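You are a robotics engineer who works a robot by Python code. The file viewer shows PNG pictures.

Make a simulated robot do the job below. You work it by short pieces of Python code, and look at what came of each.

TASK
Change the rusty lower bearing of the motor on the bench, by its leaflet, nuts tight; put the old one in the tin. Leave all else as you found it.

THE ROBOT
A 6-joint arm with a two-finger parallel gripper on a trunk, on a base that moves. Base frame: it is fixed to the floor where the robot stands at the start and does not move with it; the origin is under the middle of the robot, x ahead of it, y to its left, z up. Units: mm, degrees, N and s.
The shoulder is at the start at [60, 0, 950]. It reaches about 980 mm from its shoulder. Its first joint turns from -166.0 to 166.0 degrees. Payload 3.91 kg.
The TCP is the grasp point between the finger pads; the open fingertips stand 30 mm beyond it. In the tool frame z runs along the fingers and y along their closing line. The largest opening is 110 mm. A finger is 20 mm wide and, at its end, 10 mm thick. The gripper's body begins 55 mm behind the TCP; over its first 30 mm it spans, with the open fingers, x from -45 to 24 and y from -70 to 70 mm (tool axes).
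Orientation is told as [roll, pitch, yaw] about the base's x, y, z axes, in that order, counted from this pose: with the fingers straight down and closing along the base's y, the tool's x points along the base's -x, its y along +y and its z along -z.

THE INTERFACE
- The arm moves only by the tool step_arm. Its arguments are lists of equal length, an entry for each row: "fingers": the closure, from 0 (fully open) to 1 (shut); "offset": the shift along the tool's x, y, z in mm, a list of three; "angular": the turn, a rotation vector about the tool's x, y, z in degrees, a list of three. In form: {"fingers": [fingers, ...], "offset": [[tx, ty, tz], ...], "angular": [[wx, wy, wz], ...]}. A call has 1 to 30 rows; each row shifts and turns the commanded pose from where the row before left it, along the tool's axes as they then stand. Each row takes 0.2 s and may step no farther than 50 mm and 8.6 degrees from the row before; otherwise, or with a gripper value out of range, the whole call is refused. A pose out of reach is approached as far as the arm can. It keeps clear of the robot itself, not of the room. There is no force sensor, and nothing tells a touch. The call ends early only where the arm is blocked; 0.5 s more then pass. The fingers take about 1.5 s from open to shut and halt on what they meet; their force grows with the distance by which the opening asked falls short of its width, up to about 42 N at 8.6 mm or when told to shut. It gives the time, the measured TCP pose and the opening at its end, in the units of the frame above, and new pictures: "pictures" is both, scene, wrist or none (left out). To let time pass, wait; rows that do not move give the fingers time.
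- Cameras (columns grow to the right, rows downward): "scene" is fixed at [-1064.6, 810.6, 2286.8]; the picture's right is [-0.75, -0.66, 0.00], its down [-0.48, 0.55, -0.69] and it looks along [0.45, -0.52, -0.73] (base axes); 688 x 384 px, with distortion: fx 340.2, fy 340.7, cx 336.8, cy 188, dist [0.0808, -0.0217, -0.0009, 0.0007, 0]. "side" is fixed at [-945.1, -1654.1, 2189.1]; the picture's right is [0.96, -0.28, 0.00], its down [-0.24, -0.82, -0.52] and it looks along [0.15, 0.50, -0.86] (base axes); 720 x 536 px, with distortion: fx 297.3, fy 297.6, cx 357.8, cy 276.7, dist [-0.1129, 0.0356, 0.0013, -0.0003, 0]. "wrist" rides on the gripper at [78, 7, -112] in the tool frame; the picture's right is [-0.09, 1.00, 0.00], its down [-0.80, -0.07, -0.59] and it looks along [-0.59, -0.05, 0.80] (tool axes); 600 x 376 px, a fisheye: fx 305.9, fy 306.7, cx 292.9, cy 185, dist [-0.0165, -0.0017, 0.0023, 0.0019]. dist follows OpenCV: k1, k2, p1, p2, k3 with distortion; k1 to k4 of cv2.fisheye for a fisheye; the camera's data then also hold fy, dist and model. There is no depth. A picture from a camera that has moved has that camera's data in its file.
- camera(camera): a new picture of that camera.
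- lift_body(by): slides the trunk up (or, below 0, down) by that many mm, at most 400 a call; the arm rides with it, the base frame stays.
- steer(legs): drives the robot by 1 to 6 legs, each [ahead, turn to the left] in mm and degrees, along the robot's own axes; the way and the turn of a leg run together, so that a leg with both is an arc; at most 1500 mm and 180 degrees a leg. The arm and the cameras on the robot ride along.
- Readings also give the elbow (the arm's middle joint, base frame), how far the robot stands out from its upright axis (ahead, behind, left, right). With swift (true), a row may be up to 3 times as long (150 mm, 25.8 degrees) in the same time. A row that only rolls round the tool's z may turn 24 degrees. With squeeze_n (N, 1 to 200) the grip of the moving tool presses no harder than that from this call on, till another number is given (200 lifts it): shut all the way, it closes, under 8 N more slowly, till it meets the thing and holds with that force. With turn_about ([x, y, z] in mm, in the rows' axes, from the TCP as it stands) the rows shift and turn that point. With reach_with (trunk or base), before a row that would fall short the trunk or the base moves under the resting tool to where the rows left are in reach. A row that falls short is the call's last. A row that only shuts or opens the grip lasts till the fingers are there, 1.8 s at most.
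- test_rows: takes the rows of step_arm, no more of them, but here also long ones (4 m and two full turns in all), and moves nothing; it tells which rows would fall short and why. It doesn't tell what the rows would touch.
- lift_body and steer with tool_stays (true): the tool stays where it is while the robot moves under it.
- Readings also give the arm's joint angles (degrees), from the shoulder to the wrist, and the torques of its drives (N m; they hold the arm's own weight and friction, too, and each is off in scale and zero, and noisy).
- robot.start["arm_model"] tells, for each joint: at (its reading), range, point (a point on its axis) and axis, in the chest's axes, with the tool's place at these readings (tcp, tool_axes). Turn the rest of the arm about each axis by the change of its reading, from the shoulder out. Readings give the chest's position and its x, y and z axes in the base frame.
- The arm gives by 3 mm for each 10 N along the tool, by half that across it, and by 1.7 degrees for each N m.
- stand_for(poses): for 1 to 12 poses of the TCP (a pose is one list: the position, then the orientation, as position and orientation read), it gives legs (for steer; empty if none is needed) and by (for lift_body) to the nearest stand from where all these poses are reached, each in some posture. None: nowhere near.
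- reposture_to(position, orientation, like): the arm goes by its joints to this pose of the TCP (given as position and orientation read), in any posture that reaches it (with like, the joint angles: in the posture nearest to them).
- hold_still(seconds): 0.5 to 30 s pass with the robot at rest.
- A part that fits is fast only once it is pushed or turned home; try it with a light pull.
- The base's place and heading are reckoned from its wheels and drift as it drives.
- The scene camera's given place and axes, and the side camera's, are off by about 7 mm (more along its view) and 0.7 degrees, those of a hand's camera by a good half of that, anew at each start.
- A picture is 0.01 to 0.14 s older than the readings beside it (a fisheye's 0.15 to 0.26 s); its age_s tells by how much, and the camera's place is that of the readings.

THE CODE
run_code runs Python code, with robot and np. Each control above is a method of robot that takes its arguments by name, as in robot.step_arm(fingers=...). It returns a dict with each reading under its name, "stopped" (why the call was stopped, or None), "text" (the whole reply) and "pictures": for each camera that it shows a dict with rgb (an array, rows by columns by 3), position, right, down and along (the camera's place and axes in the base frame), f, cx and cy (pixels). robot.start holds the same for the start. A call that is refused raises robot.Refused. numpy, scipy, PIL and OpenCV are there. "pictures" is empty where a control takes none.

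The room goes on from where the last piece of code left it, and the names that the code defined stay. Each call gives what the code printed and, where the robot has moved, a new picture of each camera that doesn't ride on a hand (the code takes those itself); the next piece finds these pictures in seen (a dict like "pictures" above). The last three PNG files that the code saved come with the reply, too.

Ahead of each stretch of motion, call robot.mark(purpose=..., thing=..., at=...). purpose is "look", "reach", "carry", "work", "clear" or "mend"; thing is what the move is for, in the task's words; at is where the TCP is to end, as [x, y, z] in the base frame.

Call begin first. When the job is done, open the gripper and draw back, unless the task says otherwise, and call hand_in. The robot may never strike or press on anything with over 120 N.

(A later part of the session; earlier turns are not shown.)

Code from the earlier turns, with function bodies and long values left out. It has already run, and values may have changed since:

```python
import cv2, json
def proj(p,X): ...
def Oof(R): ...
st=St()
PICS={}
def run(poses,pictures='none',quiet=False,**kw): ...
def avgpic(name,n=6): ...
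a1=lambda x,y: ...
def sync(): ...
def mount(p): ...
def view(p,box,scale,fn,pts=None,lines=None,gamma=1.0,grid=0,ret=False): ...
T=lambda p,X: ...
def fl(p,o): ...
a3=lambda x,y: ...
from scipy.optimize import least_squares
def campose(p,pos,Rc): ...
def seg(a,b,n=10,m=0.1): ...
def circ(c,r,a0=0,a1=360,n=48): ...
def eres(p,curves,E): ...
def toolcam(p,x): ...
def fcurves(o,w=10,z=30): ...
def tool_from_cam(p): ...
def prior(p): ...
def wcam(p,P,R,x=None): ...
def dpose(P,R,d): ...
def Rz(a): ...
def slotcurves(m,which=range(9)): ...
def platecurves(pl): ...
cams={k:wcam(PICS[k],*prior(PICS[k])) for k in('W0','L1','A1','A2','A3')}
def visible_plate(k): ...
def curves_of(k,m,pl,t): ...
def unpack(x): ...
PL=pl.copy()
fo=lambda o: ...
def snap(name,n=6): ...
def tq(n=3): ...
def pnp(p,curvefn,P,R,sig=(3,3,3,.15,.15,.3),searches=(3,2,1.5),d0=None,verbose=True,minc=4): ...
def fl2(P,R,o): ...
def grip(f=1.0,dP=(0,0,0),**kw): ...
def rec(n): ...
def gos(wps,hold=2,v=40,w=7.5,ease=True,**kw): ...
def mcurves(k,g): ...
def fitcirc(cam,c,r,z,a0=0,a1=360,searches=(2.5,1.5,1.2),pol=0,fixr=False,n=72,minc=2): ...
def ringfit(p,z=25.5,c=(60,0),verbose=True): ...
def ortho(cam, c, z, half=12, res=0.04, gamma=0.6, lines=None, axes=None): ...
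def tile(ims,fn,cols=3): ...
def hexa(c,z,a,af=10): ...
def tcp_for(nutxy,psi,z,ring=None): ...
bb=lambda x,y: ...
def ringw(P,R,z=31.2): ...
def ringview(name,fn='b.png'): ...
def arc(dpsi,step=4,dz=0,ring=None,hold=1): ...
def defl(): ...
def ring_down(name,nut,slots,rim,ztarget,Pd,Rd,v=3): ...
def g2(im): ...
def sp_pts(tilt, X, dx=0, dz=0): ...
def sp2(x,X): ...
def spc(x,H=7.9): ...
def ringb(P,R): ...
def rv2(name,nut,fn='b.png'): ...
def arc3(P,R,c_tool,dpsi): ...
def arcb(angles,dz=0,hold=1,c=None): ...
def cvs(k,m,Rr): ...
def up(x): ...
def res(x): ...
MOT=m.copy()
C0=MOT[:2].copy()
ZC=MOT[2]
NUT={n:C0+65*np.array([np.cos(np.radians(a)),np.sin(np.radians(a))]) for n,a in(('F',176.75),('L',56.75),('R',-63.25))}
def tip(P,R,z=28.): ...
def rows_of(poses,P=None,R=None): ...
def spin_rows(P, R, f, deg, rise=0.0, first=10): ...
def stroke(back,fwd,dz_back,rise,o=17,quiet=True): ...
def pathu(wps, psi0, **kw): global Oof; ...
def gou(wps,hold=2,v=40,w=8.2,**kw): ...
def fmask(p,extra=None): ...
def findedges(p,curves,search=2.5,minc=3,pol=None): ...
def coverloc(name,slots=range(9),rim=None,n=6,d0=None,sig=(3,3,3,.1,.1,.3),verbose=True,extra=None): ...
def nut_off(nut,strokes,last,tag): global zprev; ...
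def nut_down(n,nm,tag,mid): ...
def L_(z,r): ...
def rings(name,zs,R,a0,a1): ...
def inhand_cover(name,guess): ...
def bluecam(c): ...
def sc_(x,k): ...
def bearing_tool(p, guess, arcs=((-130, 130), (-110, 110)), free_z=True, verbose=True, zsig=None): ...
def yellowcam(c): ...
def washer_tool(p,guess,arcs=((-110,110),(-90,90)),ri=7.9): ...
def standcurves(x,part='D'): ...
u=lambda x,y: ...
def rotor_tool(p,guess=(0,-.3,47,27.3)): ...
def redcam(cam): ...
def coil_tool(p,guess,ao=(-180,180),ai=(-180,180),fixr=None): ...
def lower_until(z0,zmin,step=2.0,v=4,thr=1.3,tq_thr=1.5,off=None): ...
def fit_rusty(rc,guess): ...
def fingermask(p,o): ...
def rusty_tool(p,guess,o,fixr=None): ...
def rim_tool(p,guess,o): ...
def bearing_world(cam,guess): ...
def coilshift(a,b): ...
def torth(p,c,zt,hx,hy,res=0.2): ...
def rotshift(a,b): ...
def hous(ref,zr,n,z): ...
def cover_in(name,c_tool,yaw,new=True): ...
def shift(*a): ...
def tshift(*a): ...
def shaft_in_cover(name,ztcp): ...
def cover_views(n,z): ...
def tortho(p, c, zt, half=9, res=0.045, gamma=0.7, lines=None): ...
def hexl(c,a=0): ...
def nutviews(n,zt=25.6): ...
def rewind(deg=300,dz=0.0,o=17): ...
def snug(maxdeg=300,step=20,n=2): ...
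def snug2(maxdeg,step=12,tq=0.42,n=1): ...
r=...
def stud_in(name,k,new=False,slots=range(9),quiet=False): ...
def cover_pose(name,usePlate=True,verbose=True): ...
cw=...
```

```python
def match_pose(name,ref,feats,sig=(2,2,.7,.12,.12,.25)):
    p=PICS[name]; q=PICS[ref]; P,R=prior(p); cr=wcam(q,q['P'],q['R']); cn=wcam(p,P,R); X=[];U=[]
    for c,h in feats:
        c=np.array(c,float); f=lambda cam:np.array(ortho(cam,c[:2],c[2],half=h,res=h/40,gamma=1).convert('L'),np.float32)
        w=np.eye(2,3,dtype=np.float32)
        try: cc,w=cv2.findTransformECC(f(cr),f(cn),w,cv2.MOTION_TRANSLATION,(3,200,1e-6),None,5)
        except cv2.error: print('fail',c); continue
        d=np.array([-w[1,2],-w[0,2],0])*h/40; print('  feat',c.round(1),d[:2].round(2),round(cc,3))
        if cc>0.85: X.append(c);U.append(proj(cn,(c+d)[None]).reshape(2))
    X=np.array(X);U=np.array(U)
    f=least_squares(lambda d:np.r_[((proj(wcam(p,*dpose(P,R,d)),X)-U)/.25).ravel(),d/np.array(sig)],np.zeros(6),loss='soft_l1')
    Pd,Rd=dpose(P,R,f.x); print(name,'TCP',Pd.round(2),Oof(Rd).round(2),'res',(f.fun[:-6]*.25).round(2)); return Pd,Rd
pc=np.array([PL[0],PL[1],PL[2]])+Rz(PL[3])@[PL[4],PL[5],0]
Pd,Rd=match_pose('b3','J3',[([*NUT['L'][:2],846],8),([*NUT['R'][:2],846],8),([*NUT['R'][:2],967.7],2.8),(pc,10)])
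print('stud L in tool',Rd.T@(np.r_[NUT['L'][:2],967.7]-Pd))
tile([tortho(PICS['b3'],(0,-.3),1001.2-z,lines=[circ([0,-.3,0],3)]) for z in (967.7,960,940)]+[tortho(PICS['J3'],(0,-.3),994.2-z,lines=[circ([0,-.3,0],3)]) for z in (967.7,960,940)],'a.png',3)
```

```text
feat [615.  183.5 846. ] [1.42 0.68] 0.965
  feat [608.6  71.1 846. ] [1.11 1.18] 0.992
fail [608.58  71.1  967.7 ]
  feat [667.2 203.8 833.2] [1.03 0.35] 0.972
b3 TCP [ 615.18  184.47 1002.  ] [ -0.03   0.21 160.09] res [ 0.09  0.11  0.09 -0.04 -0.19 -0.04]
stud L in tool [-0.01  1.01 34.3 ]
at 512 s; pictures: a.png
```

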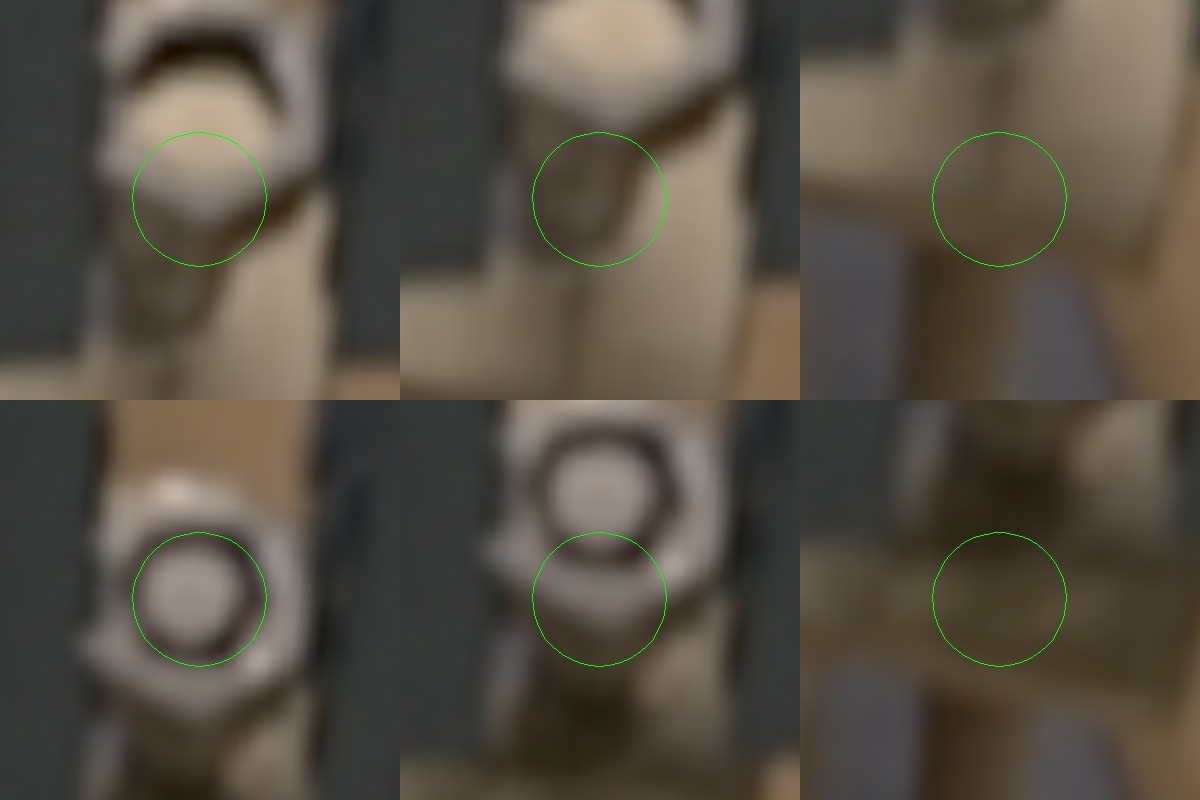

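```python
robot.mark(purpose="work",thing="nut",at=[615.6,183.2,991])
r=gou([((615.6,183.2,1000),None,1.0,2),((615.6,183.2,993.2),None,1.0,2)],hold=2); p=snap('b4')
tile([nutviews(n) for n in ('b3','b4','J3')],'a.png',3)
```

```text
t 513.9 pos [615.1, 183.7, 993.0] ori [0.0, 0.2, 160.0] open 9.1 stopped None
  cmd [615.6 183.2 993.2] [  0.   0. 160.]  q [-23.2, 11.9, 0.0, 105.1, -0.1, 62.8, -136.7]  tq [-0.05, -17.74, -0.31, -8.85, 0.04, 0.13, 0.06] chest [125.2, 1.2, 948.6]
at 514 s; pictures: scene, side, a.png
```

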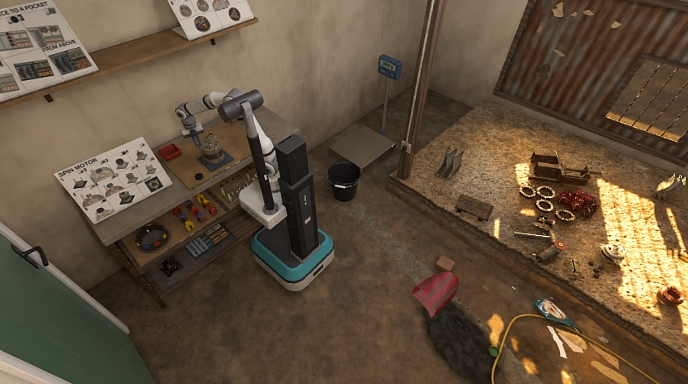

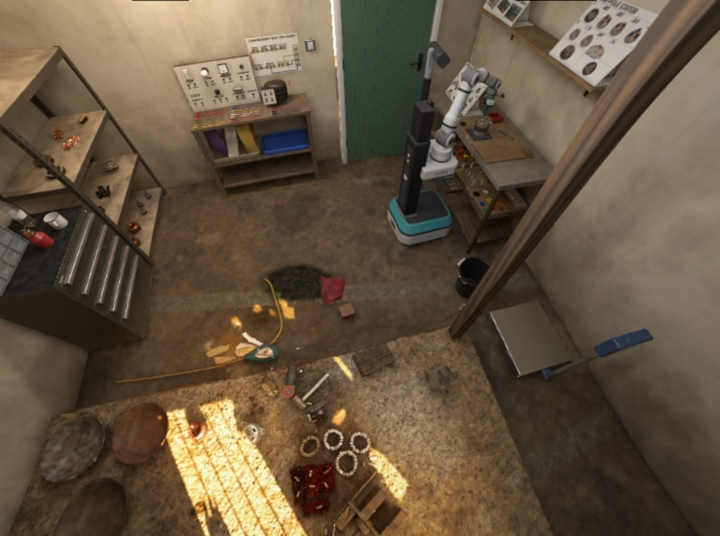

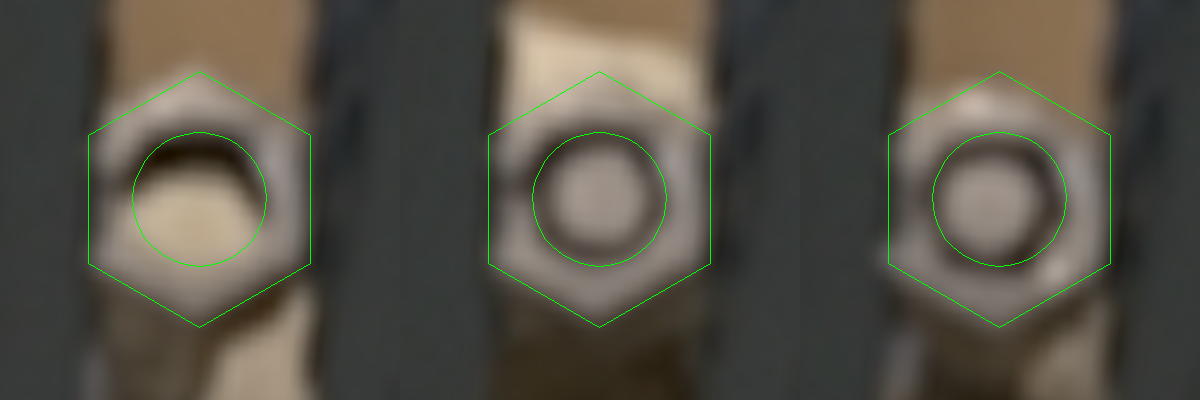

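```python
r=gou([((615.6,183.2,990.8),None,1.0,1.5)],hold=1)
ps=spin_rows(st.P,st.R,1.0,-180,rise=-0.5); ps+=[ps[-1]]
r=run(ps); p=snap('b5'); rec('nutL_started')
robot.mark(purpose="mend",thing="front nut",at=[515.4,133.3,987.6])
r=run([(st.P.copy(),st.R.copy(),fo(19))]*2,quiet=True); p=snap('b6')
r=gou([((615.6,183.2,1006),(0,0,-24),fo(19),10),((560,182,1010),(0,0,-42),fo(19),24),((517,136,1008),(0,0,-60),fo(19),24),((515.3,133.3,999),(0,0,-63),fo(19),6)],hold=3)
p=snap('b7'); z=r['position'][2]
tile([nutviews('b5'),nutviews('b6'),nutviews('b7',z-961.3)],'a.png',3); view(p,(0,0,600,376),2,'b.png',gamma=.7)
```

```text
t 514.8 pos [613.9, 182.8, 992.0] ori [-0.1, 0.2, 160.1] open 9.1 stopped None
  cmd [615.6 183.2 990.8] [  0.   0. 160.]  q [-23.1, 11.9, 0.0, 105.3, -0.1, 62.4, -136.8]  tq [0.55, -17.47, -0.09, -7.72, -0.26, 0.98, 0.08] chest [125.4, 1.4, 948.7]
t 517.0 pos [614.2, 182.6, 992.0] ori [-0.1, -0.1, -20.1] open 9.1 stopped None
  cmd [615.6 183.2 990.3] [  0.   0. -20.]  q [-23.2, 12.2, 0.0, 105.2, -0.1, 62.8, 43.4]  tq [0.44, -15.94, -0.14, -8.14, -0.03, -0.02, 0.06] chest [125.0, 1.2, 948.7]
t 520.4 pos [513.3, 133.1, 998.8] ori [0.2, 0.1, -63.0] open 19.0 stopped None
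  cmd [515.3 133.3 999. ] [  0.   0. -63.]  q [-22.0, -3.5, 0.0, 122.8, 0.2, 60.6, 84.9]  tq [0.06, -10.22, -0.24, -8.84, 0.01, 0.02, 0.02] chest [125.1, 1.2, 948.6]
at 520 s; pictures: scene, side, a.png, b.png
```

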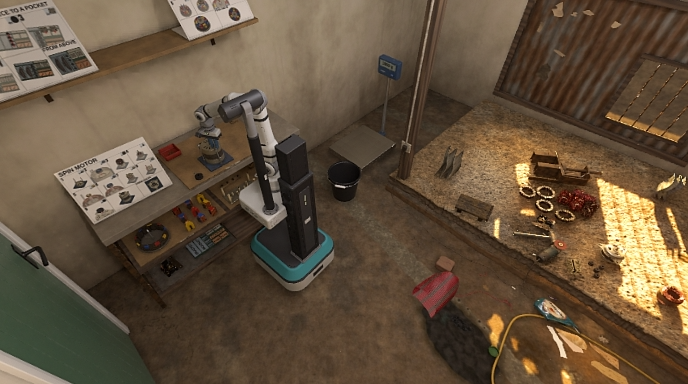

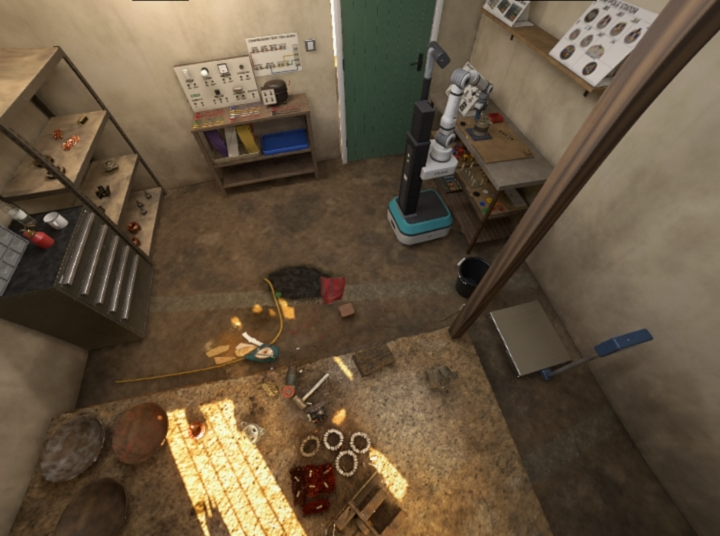

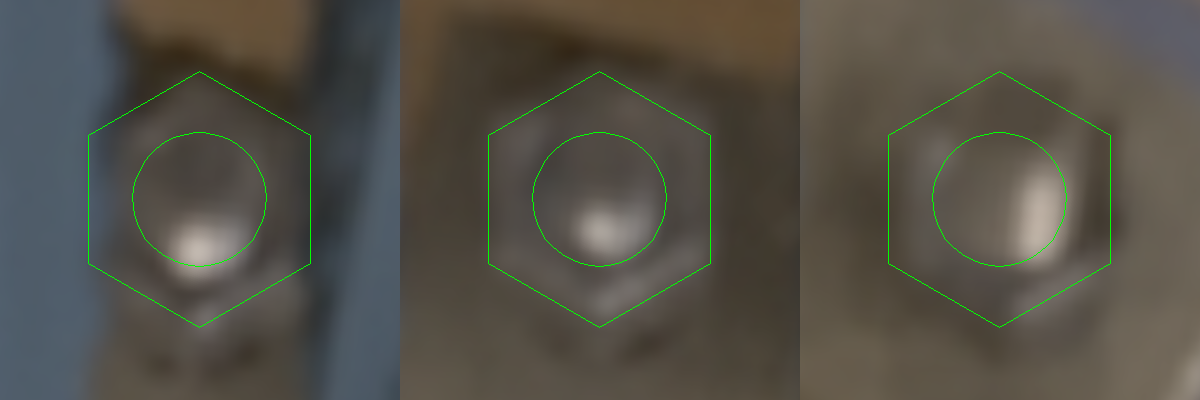

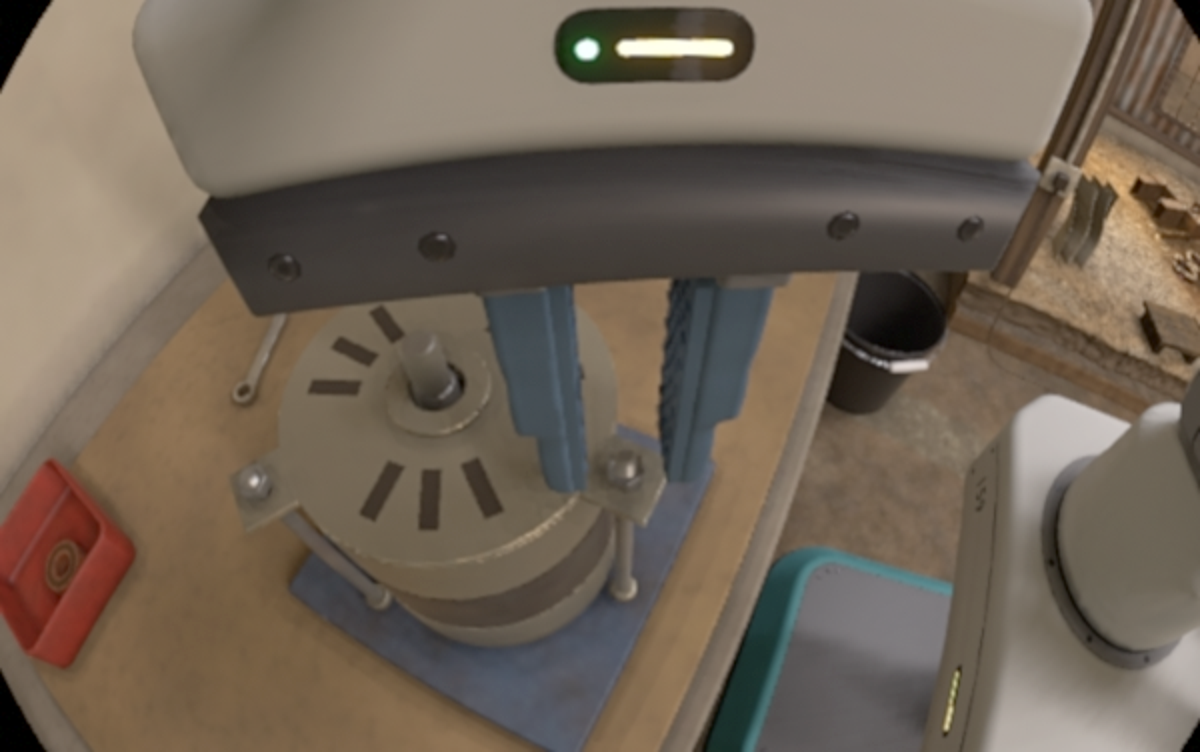

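```python
r=gou([((515.2,133.2,987.9),None,fo(19),5)],hold=1,quiet=True)
r=grip(1.0)
ps=spin_rows(st.P,st.R,1.0,180,rise=0.5); ps+=[ps[-1]]*2
r=run(ps); s=stud_in('b8','F',new=True); f,cw,cc=cover_pose('b8')
view(PICS['b8'],(0,0,600,376),2,'b.png',gamma=.7)
```

```text
t 522.3 pos [513.9, 133.6, 989.1] ori [0.1, 0.1, -62.9] open 9.0 stopped None
  cmd [515.2 133.2 987.9] [  0.   0. -63.]  q [-22.0, -2.9, 0.0, 123.9, 0.2, 58.8, 84.8]  tq [0.46, -10.46, -0.07, -8.47, 0.18, -0.01, 0.05] chest [125.1, 1.2, 948.6]
t 524.6 pos [514.2, 133.3, 989.6] ori [0.0, -0.2, 117.2] open 8.9 stopped None
  cmd [515.2 133.2 988.4] [  0.   0. 117.]  q [-22.0, -2.8, 0.0, 123.8, 0.1, 59.1, -95.3]  tq [0.57, -11.61, 0.01, -9.55, 0.1, -0.2, 0.07] chest [125.1, 1.2, 948.6]
b8 stud F in tool [-0.43 -0.14 20.69] TCP [514.53 132.35 988.39] yaw 116.82 rms 0.11 198 184
b8 tilt 0.26 toward -134 centre [0.55 0.97 0.44] ears dz {'F': np.float64(0.24), 'L': np.float64(0.72), 'R': np.float64(0.34)}
at 525 s; pictures: scene, side, b.png
```

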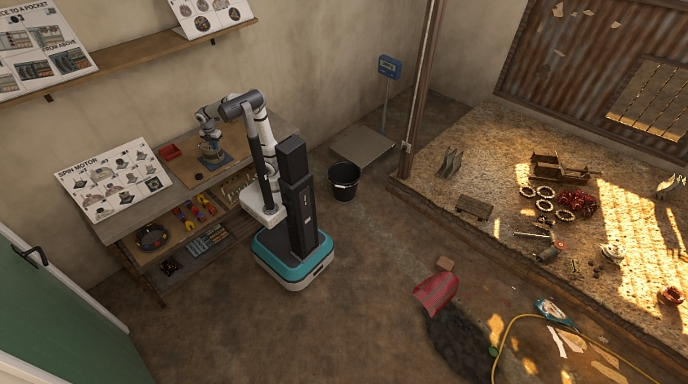

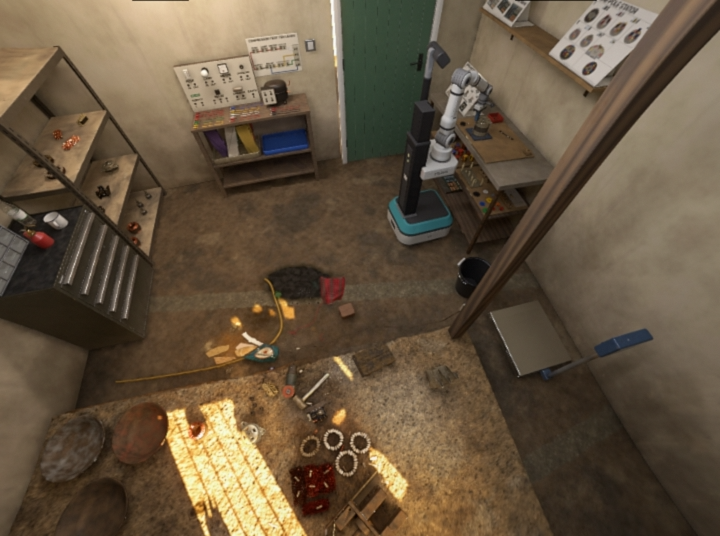

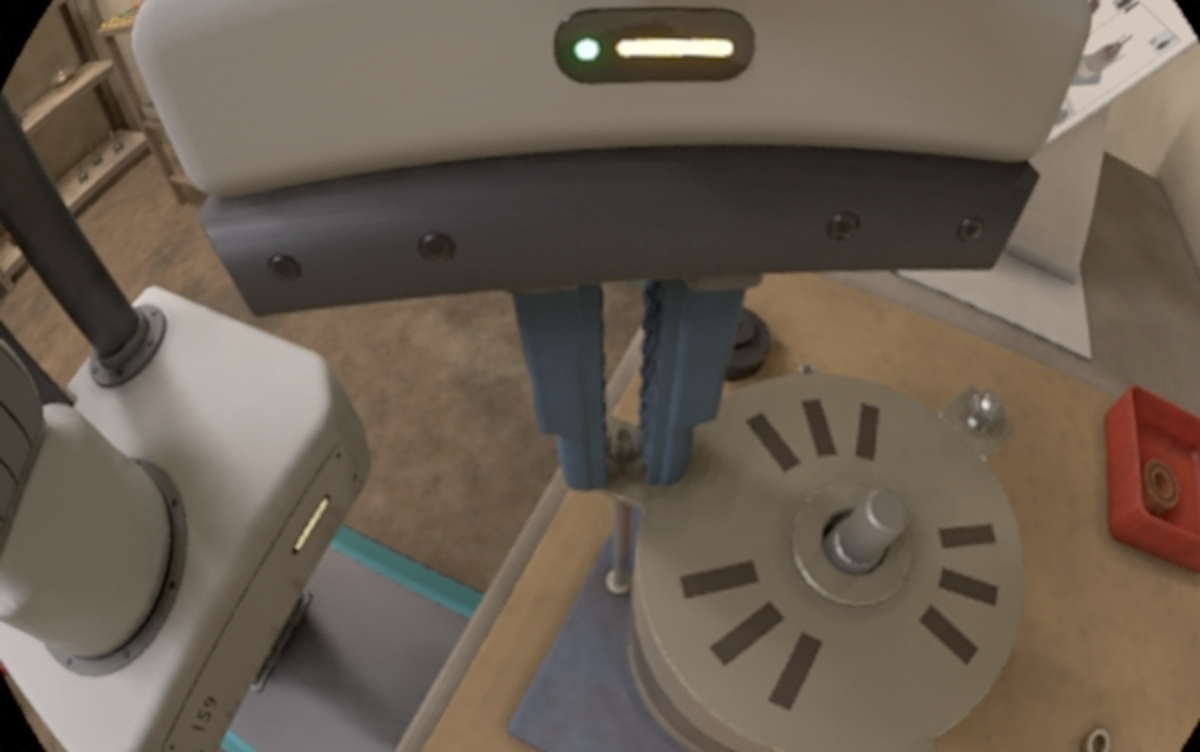

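```python
r=run([(st.P.copy(),st.R.copy(),fo(19))]*2,quiet=True)
robot.mark(purpose="reach",thing="left nut",at=[615.8,183.5,991.2])
r=gou([((515.2,133.2,1006),(0,0,121),fo(19),12),((560,182,1010),(0,0,140),fo(19),24),((613,184,1008),(0,0,157),fo(19),24),((615.8,183.5,999),(0,0,160),fo(19),6)],hold=3)
s=stud_in('b9','L',new=True); f,cw,cc=cover_pose('b9')
tile([nutviews('b9',PICS['b9']['P'][2]-965.5)],'a.png',3); view(cams['b9'],(100,140,360,376),4,'b.png',gamma=.8,lines=[circ([*NUT[k][:2],967.7],2.1) for k in 'FLR'])
```

```text
t 528.3 pos [614.3, 183.7, 999.6] ori [0.0, 0.0, 159.9] open 19.0 stopped None
  cmd [615.8 183.5 999. ] [  0.   0. 160.]  q [-23.1, 11.7, 0.0, 104.4, 0.0, 64.0, -136.8]  tq [0.09, -17.98, -0.12, -8.54, 0.04, -0.02, 0.04] chest [125.1, 1.2, 948.6]
b9 stud L in tool [ 0.09 -0.37 32.24] TCP [614.78 183.16 999.94] yaw 160.02 rms 0.11 141 120
b9 tilt 0.19 toward 172 centre [ 0.68  0.02 -0.08] ears dz {'F': np.float64(-0.29), 'L': np.float64(0.01), 'R': np.float64(0.04)}
at 528 s; pictures: scene, side, a.png, b.png
```

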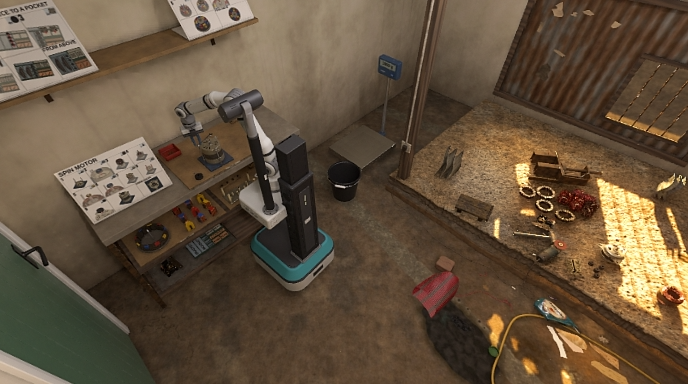

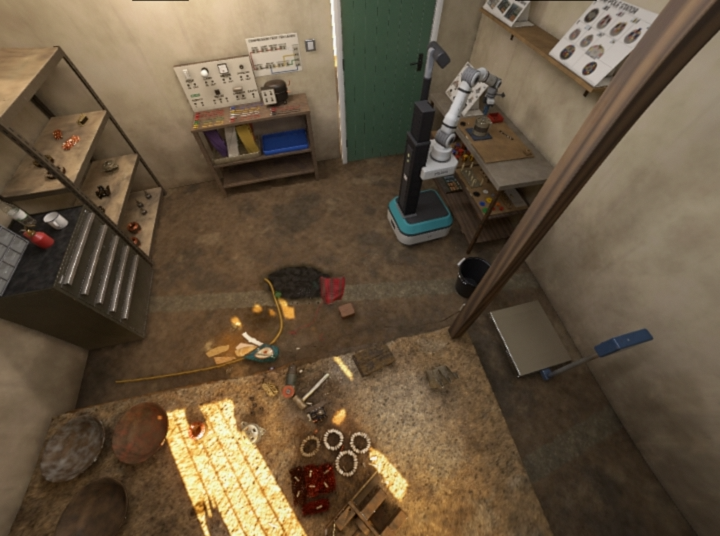

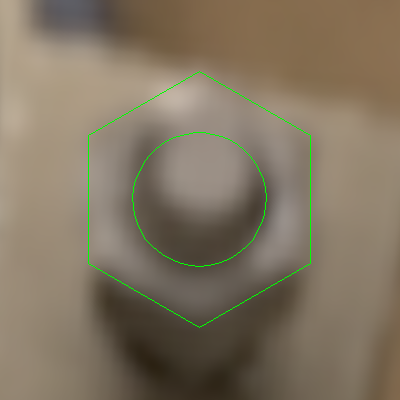

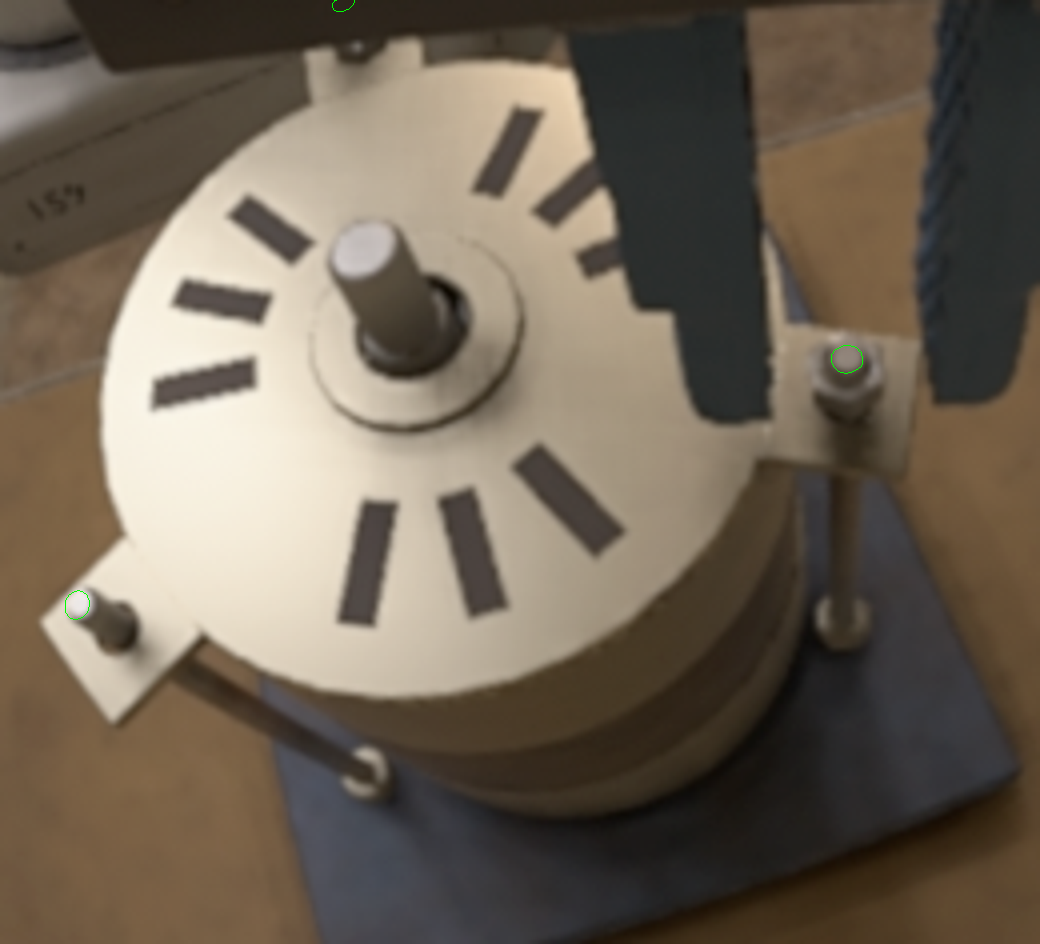

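```python
robot.mark(purpose="work",thing="left nut",at=[615.8,183.5,987.8])
r=gou([((615.8,183.5,990.7),None,fo(17),5)],hold=1,quiet=True)
r=grip(1.0,quiet=True); print(r['opening'])
ps=spin_rows(st.P,st.R,1.0,-300,rise=-0.83); ps+=[ps[-1]]*2
r=run(ps); s=stud_in('c1','L',new=True); cover_pose('c1')
for i in range(3):
    r=stroke(-300,-300,0.0,-0.83)
    if r['stopped'] or r['opening']>9.6: break
    n='c%d'%(2+i); s=stud_in(n,'L',new=True); cover_pose(n)
tile([nutviews(n) for n in ('c1','c2','c3','c4','J2')],'a.png',3)
```

```text
9.0
t 533.5 pos [613.9, 183.5, 989.4] ori [-0.2, 0.0, -140.1] open 9.0 stopped None
  cmd [615.8  183.5  989.87] [   0.    0. -140.]  q [-23.1, 12.2, 0.0, 105.3, 0.1, 62.5, 163.2]  tq [0.24, -19.31, -0.08, -10.02, 0.07, -0.3, 0.01] chest [125.2, 1.3, 948.6]
c1 stud L in tool [ 0.05 -0.29 21.97] TCP [615.15 183.18 989.67] yaw -139.8 rms 0.1 44 39
c1 tilt 0.28 toward -84 centre [-0.21  1.36 -0.35] ears dz {'F': np.float64(-0.29), 'L': np.float64(-0.11), 'R': np.float64(-0.64)}
open 9.0 9.0 pos [614.2, 185.0, 990.0] cmd z 989.04 tq [0.53, -17.5, -0.44, -8.56, 0.03, -0.15, -0.02]
c2 stud L in tool [ 0.06 -0.1  22.13] TCP [615.05 183.37 989.83] yaw -139.84 rms 0.1 47 41
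c2 tilt 0.44 toward -134 centre [ 0.06  2.27 -0.34] ears dz {'F': np.float64(-0.66), 'L': np.float64(0.16), 'R': np.float64(-0.51)}
open 9.0 9.0 pos [614.6, 184.1, 989.9] cmd z 988.21 tq [-0.09, -17.73, -0.19, -8.69, -0.17, -0.32, 0.06]
c3 stud L in tool [ 0.29 -0.17 21.26] TCP [614.92 183.2  988.96] yaw -139.62 rms 0.11 42 37
c3 tilt 0.44 toward -102 centre [-0.51  1.71  0.66] ears dz {'F': np.float64(0.59), 'L': np.float64(1.12), 'R': np.float64(0.27)}
open 9.0 9.0 pos [615.1, 183.4, 988.6] cmd z 987.38 tq [0.19, -17.25, -0.26, -8.77, -0.05, -0.02, 0.0]
c4 stud L in tool [ 0.06 -0.08 20.5 ] TCP [614.95 183.35 988.2 ] yaw -139.75 rms 0.11 47 42
c4 tilt 0.4 toward -148 centre [ 0.54  0.85 -0.01] ears dz {'F': np.float64(-0.38), 'L': np.float64(0.41), 'R': np.float64(-0.05)}
at 557 s; pictures: scene, side, a.png
```

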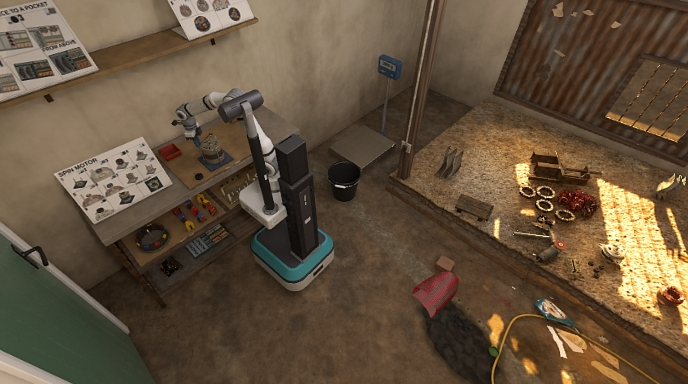

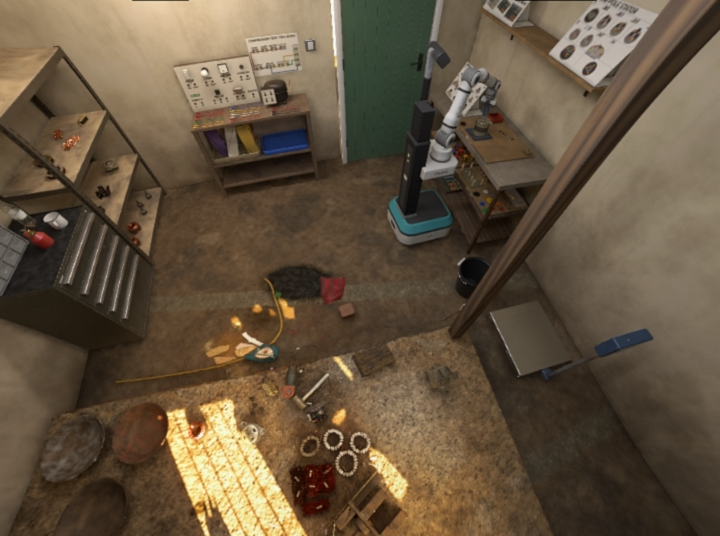

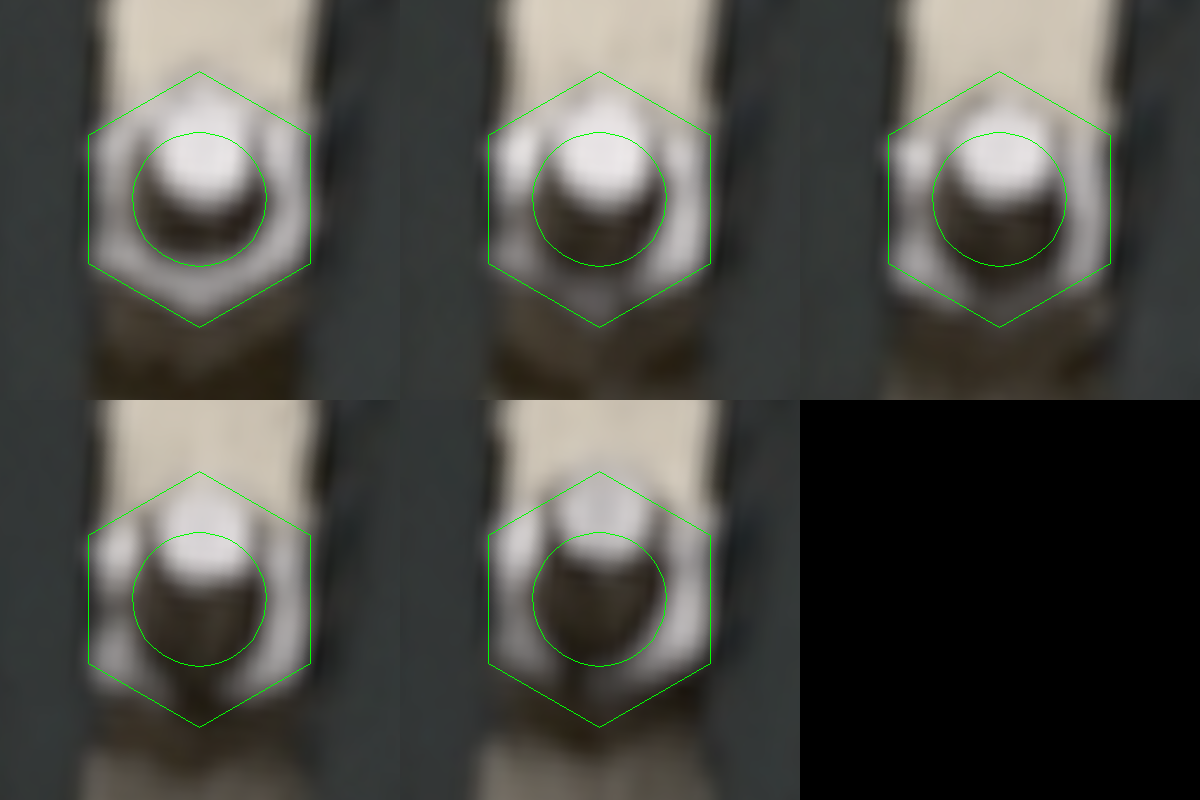

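```python
rec('nutL_down')
robot.mark(purpose="clear",thing="left nut",at=[615.8,183.5,1010])
r=run([(st.P.copy(),st.R.copy(),fo(19))]*2,quiet=True)
r=gou([((615.8,183.5,1010),(0,0,-126),fo(20),14)],hold=0,quiet=True)
robot.mark(purpose="reach",thing="nut",at=[569.5,284.5,862])
r=gou([((576,272,1010),(0,0,-50),fo(22),24),((569.5,284.5,950),(0,0,-4),fo(22),24),((569.5,284.5,876),(0,0,0),fo(22),28)],hold=3)
p=snap('d1'); z=r['position'][2]
tile([nutviews('d1',z-837.1),nutviews('d1',876.9-837.1)],'a.png',3)
```

```text
t 563.0 pos [567.9, 285.5, 875.6] ori [0.1, -0.3, 0.1] open 21.4 stopped None
  cmd [569.5 284.5 876. ] [ 0.  0. -0.]  q [-36.7, 21.4, 0.0, 112.1, -0.2, 46.2, 36.8]  tq [0.41, -20.49, -0.05, -7.58, 0.05, 0.12, 0.1] chest [125.1, 1.2, 948.6]
at 563 s; pictures: scene, side, a.png
```

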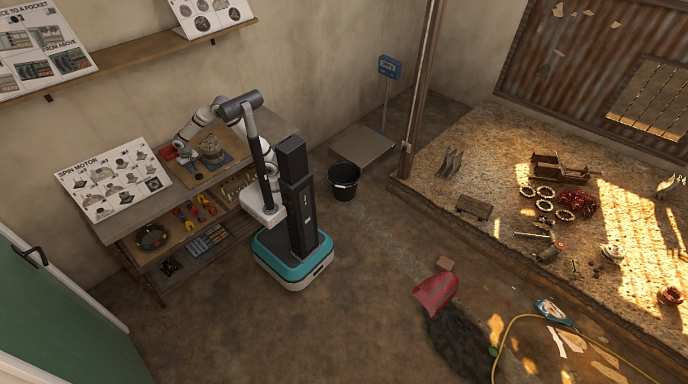

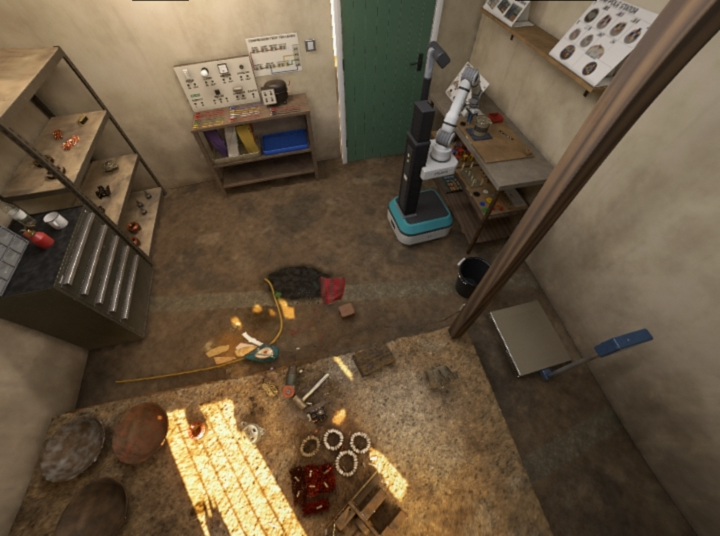

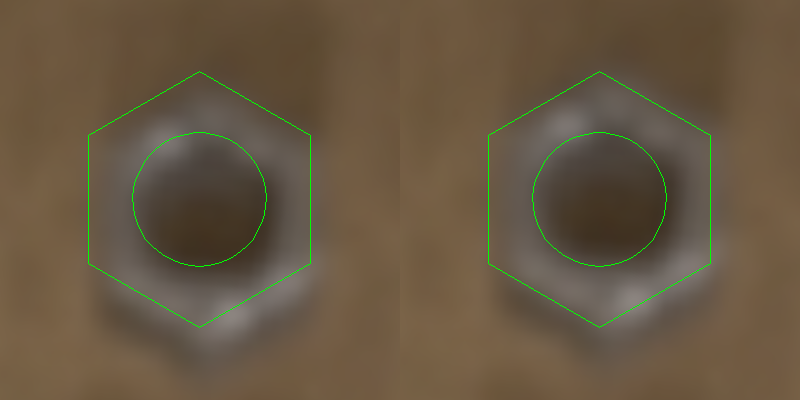

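```python
r=gou([((569.3,284.0,862.0),None,fo(19),6)],hold=1,quiet=True)
r=grip(1.0); r=run([(st.P,st.R,1.0)],quiet=True); p=snap('d2')
if 8.8<r['opening']<9.6:
    robot.mark(purpose="carry",thing="nut",at=[609.2,70.6,992])
    r=gou([((569.3,284,925),(0,0,14),1.0,30),((580,262,1014),(0,0,58),1.0,30),((622,135,1020),(0,0,126),1.0,30),((611,78,1013),(0,0,166),1.0,26),((609.2,70.5,1001.5),(0,0,176.6),1.0,8)],hold=3)
    s=stud_in('d3','R',new=True); stud_in('H7','R'); cover_pose('d3')
    tile([nutviews(n) for n in ('d2','d3','H7')],'a.png',3); view(cams['d3'],(0,0,600,376),2,'b.png',gamma=.7,lines=slotcurves(MOT))
```

```text
t 565.0 pos [568.1, 284.9, 863.1] ori [0.1, -0.3, 0.1] open 8.9 stopped None
  cmd [569.3 284.  862. ] [ 0.  0. -0.]  q [-36.7, 22.6, 0.0, 112.7, -0.2, 44.4, 36.8]  tq [0.25, -20.49, -0.16, -7.6, 0.02, 0.03, 0.03] chest [125.1, 1.2, 948.6]
t 570.8 pos [607.7, 71.6, 1003.3] ori [-0.1, 0.1, 176.4] open 8.9 stopped None
  cmd [ 609.2   70.5 1001.5] [  0.    0.  176.6]  q [-9.4, 6.3, 0.0, 111.0, 0.2, 62.6, -167.1]  tq [0.25, -14.64, -0.27, -9.15, -0.01, 0.04, 0.1] chest [125.1, 1.2, 948.6]
d3 stud R in tool [ 0.29 -0.28 34.61] TCP [ 608.18   70.74 1002.31] yaw 176.58 rms 0.12 127 117
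H7 stud R in tool [ 0.29 -0.26 25.76] TCP [608.34  70.81 993.46] yaw 176.71 rms 0.16 115 104
d3 tilt 0.21 toward 21 centre [0.36 0.44 0.17] ears dz {'F': np.float64(0.4), 'L': np.float64(-0.02), 'R': np.float64(0.15)}
at 571 s; pictures: scene, side, a.png, b.png
```

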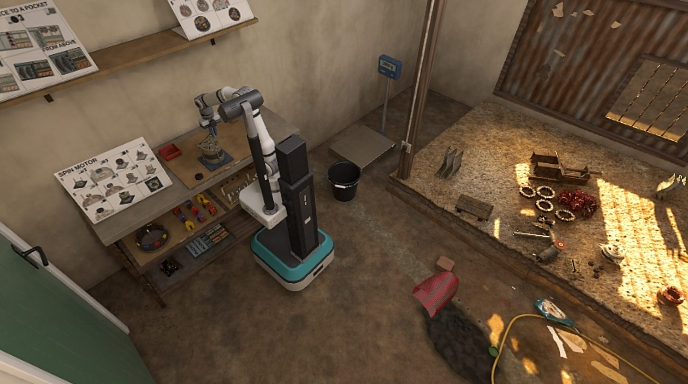

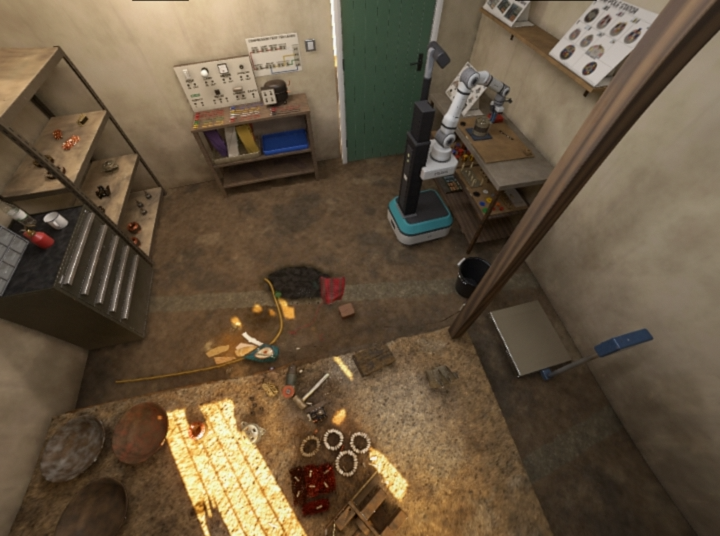

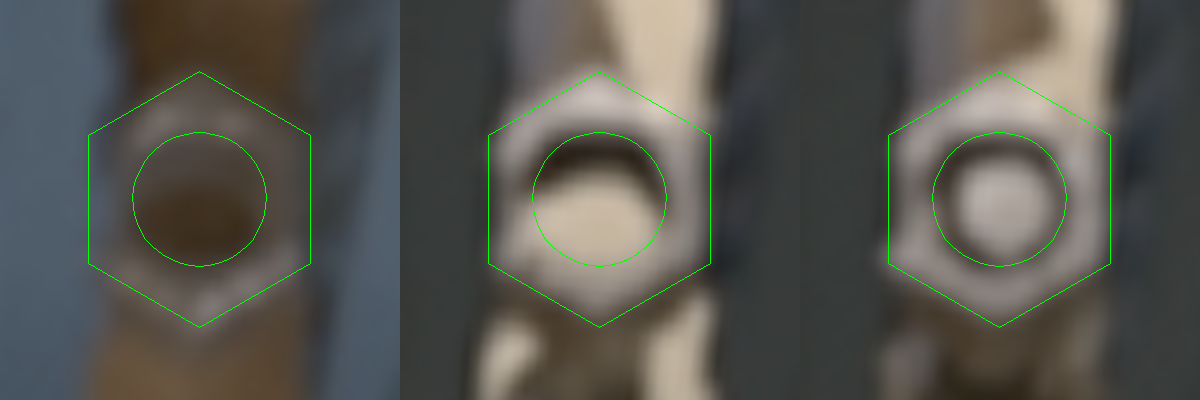

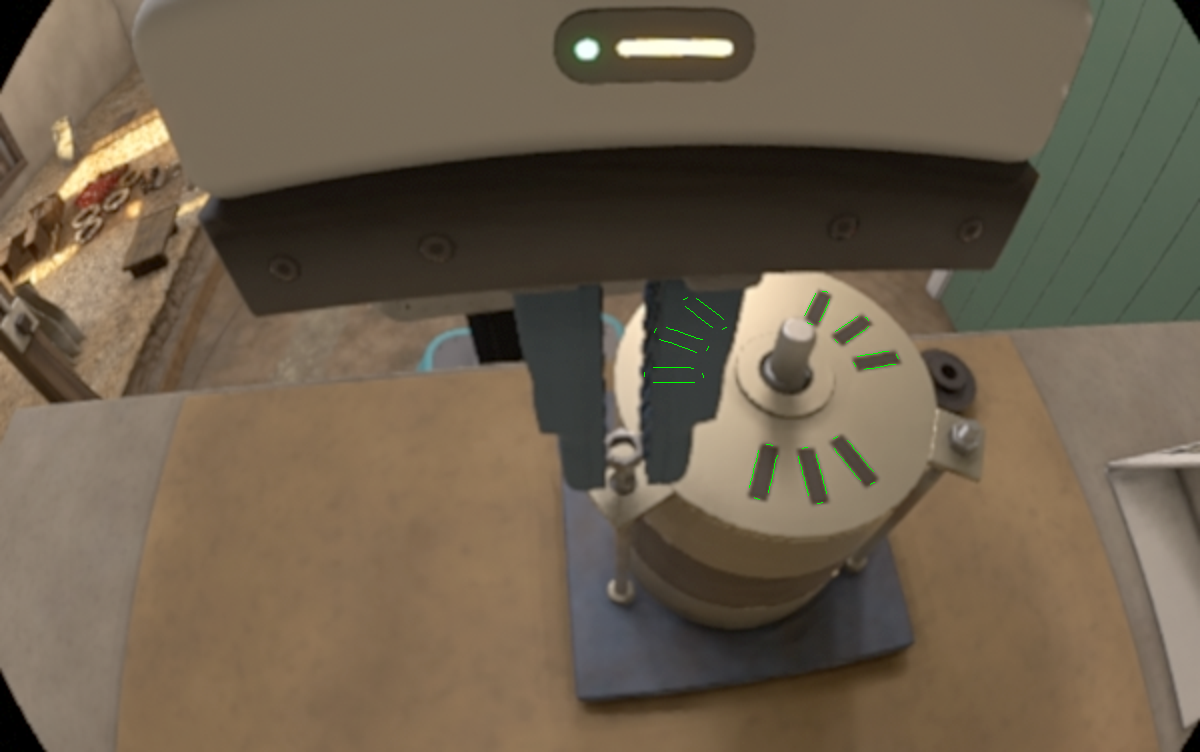

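```python
robot.mark(purpose="work",thing="right nut",at=[609.4,70.5,987.8])
r=gou([((609.4,70.5,990.5),None,1.0,2)],hold=2); s=stud_in('d4','R',new=True)
if abs(s[2]-24.2)<1.2:
    ps=spin_rows(st.P,st.R,1.0,-300,rise=-0.83); ps+=[ps[-1]]*2
    r=run(ps); s=stud_in('d5','R',new=True)
    tile([nutviews(n) for n in ('d4','d5')],'a.png',3)
```

```text
t 572.7 pos [608.2, 71.3, 991.8] ori [-0.1, 0.2, 176.4] open 8.9 stopped None
  cmd [609.4  70.5 990.5] [  0.    0.  176.6]  q [-9.4, 6.9, 0.0, 111.9, 0.2, 60.9, -167.1]  tq [1.2, -14.03, -0.3, -6.66, -0.37, 0.44, 0.07] chest [125.1, 1.3, 948.7]
d4 stud R in tool [-0.39  0.17 24.21] TCP [608.89  71.16 991.91] yaw 176.48 rms 0.12 109 100
t 576.0 pos [607.0, 73.1, 991.3] ori [0.0, 0.4, -123.6] open 8.9 stopped None
  cmd [609.4   70.5  989.67] [   0.     0.  -123.4]  q [-9.4, 7.0, 0.0, 112.0, 0.4, 60.9, 132.8]  tq [1.54, -15.66, -0.13, -7.6, -0.25, 0.4, 0.02] chest [125.3, 1.4, 948.7]
d5 stud R in tool [-0.99  0.22 23.39] TCP [608.87  71.91 991.1 ] yaw -123.22 rms 0.12 198 179
at 576 s; pictures: scene, side, a.png
```

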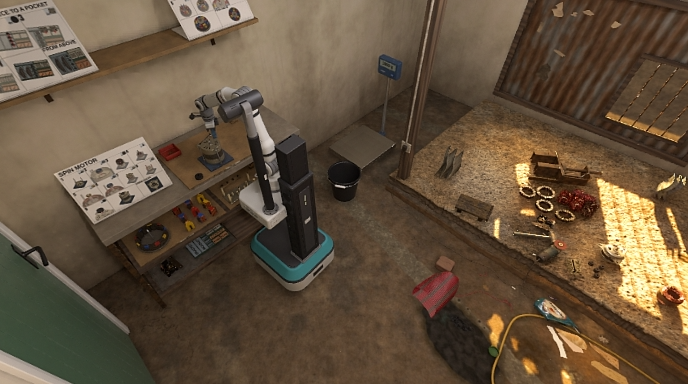

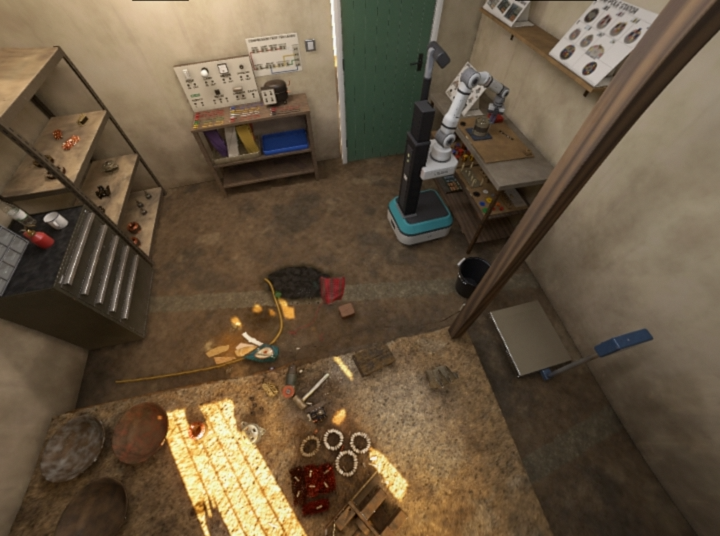

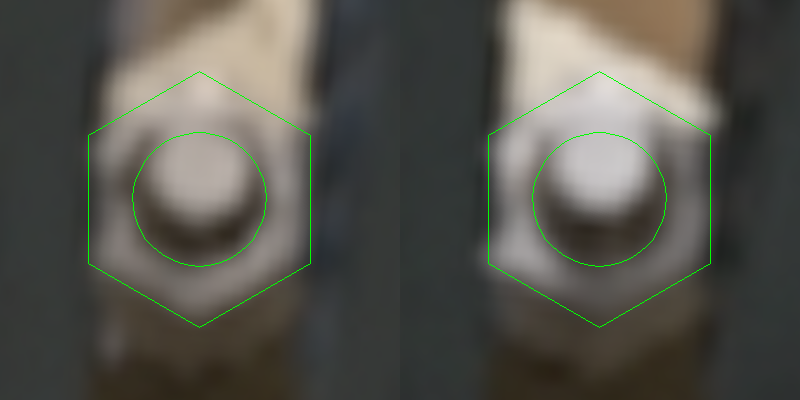

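```python
for i in range(3):
    r=stroke(-300,-300,0.5 if i==0 else 0.0,-0.83)
    if r['stopped'] or r['opening']>9.6: break
    n='d%d'%(6+i); s=stud_in(n,'R',new=True); cover_pose(n)
r=rewind(300,dz=0.0); print(r['opening'],r['position'])
ps=spin_rows(st.P,st.R,1.0,-170,rise=-0.4); r=run(ps)
print(snug2(130,step=15,tq=0.17))
s=stud_in('d9','R',new=True); cover_pose('d9'); print(Oof(st.R))
view(PICS['d9'],(0,0,600,376),2,'b.png',gamma=.7)
```

```text
open 8.9 8.9 pos [606.7, 70.5, 990.0] cmd z 989.34 tq [0.31, -14.79, -0.07, -8.89, -0.02, -0.04, 0.03]
d6 stud R in tool [ 0.04  0.18 22.63] TCP [608.42  71.18 990.33] yaw -123.17 rms 0.13 198 176
d6 tilt 0.25 toward -28 centre [-0.53  0.05 -0.64] ears dz {'F': np.float64(-0.38), 'L': np.float64(-0.67), 'R': np.float64(-0.87)}
open 8.9 8.9 pos [607.1, 71.2, 988.5] cmd z 988.51 tq [1.37, -16.52, -0.25, -8.03, -0.19, 0.61, -0.03]
d7 stud R in tool [-0.69  0.22 21.08] TCP [608.71  71.77 988.79] yaw -123.18 rms 0.12 198 178
d7 tilt 0.19 toward -39 centre [-0.05 -0.01 -0.23] ears dz {'F': np.float64(-0.05), 'L': np.float64(-0.21), 'R': np.float64(-0.42)}
open 8.9 8.9 pos [606.6, 70.8, 988.8] cmd z 987.68 tq [0.12, -15.09, -0.22, -8.73, -0.05, -0.15, -0.01]
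d8 stud R in tool [-0.33  0.25 20.97] TCP [608.53  71.47 988.67] yaw -123.06 rms 0.11 198 181
d8 tilt 0.17 toward -40 centre [-0.32 -0.11 -0.  ] ears dz {'F': np.float64(0.15), 'L': np.float64(0.02), 'R': np.float64(-0.18)}
8.9 [606.3, 71.2, 988.3]
t 605.4 pos [607.6, 71.8, 987.6] ori [0.0, -0.1, 6.5] open 8.9 stopped None
  cmd [609.4   70.5  987.28] [0.  0.  6.6]  q [-9.5, 7.2, 0.0, 112.3, 0.1, 60.4, 3.0]  tq [0.4, -14.88, -0.18, -8.04, -0.51, 0.48, 0.07] chest [125.3, 1.4, 948.7]
turned 15 yaw -8.5 open 8.9 lag -0.1 tq7 0.03 z 987.5
turned 30 yaw -23.7 open 8.9 lag -0.3 tq7 0.09 z 987.5
turned 45 yaw -38.5 open 8.9 lag -0.1 tq7 0.09 z 987.4
turned 60 yaw -53.5 open 8.9 lag -0.1 tq7 0.03 z 987.4
turned 75 yaw -68.6 open 8.9 lag -0.2 tq7 0.02 z 987.4
turned 90 yaw -83.5 open 8.9 lag -0.1 tq7 0.12 z 987.4
turned 105 yaw -98.4 open 8.9 lag 0.0 tq7 0.1 z 987.3
turned 120 yaw -113.0 open 9.0 lag 0.4 tq7 0.22 z 987.4
(120, True)
d9 stud R in tool [-0.29 -1.55 24.8 ] TCP [610.19  70.79 992.49] yaw -112.1 rms 0.68 72 25
d9 tilt 9.48 toward -70 centre [2.12 1.51 1.49] ears dz {'F': np.float64(6.31), 'L': np.float64(7.35), 'R': np.float64(-9.2)}
[   0.     0.  -113.4]
at 611 s; pictures: scene, side, b.png
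```

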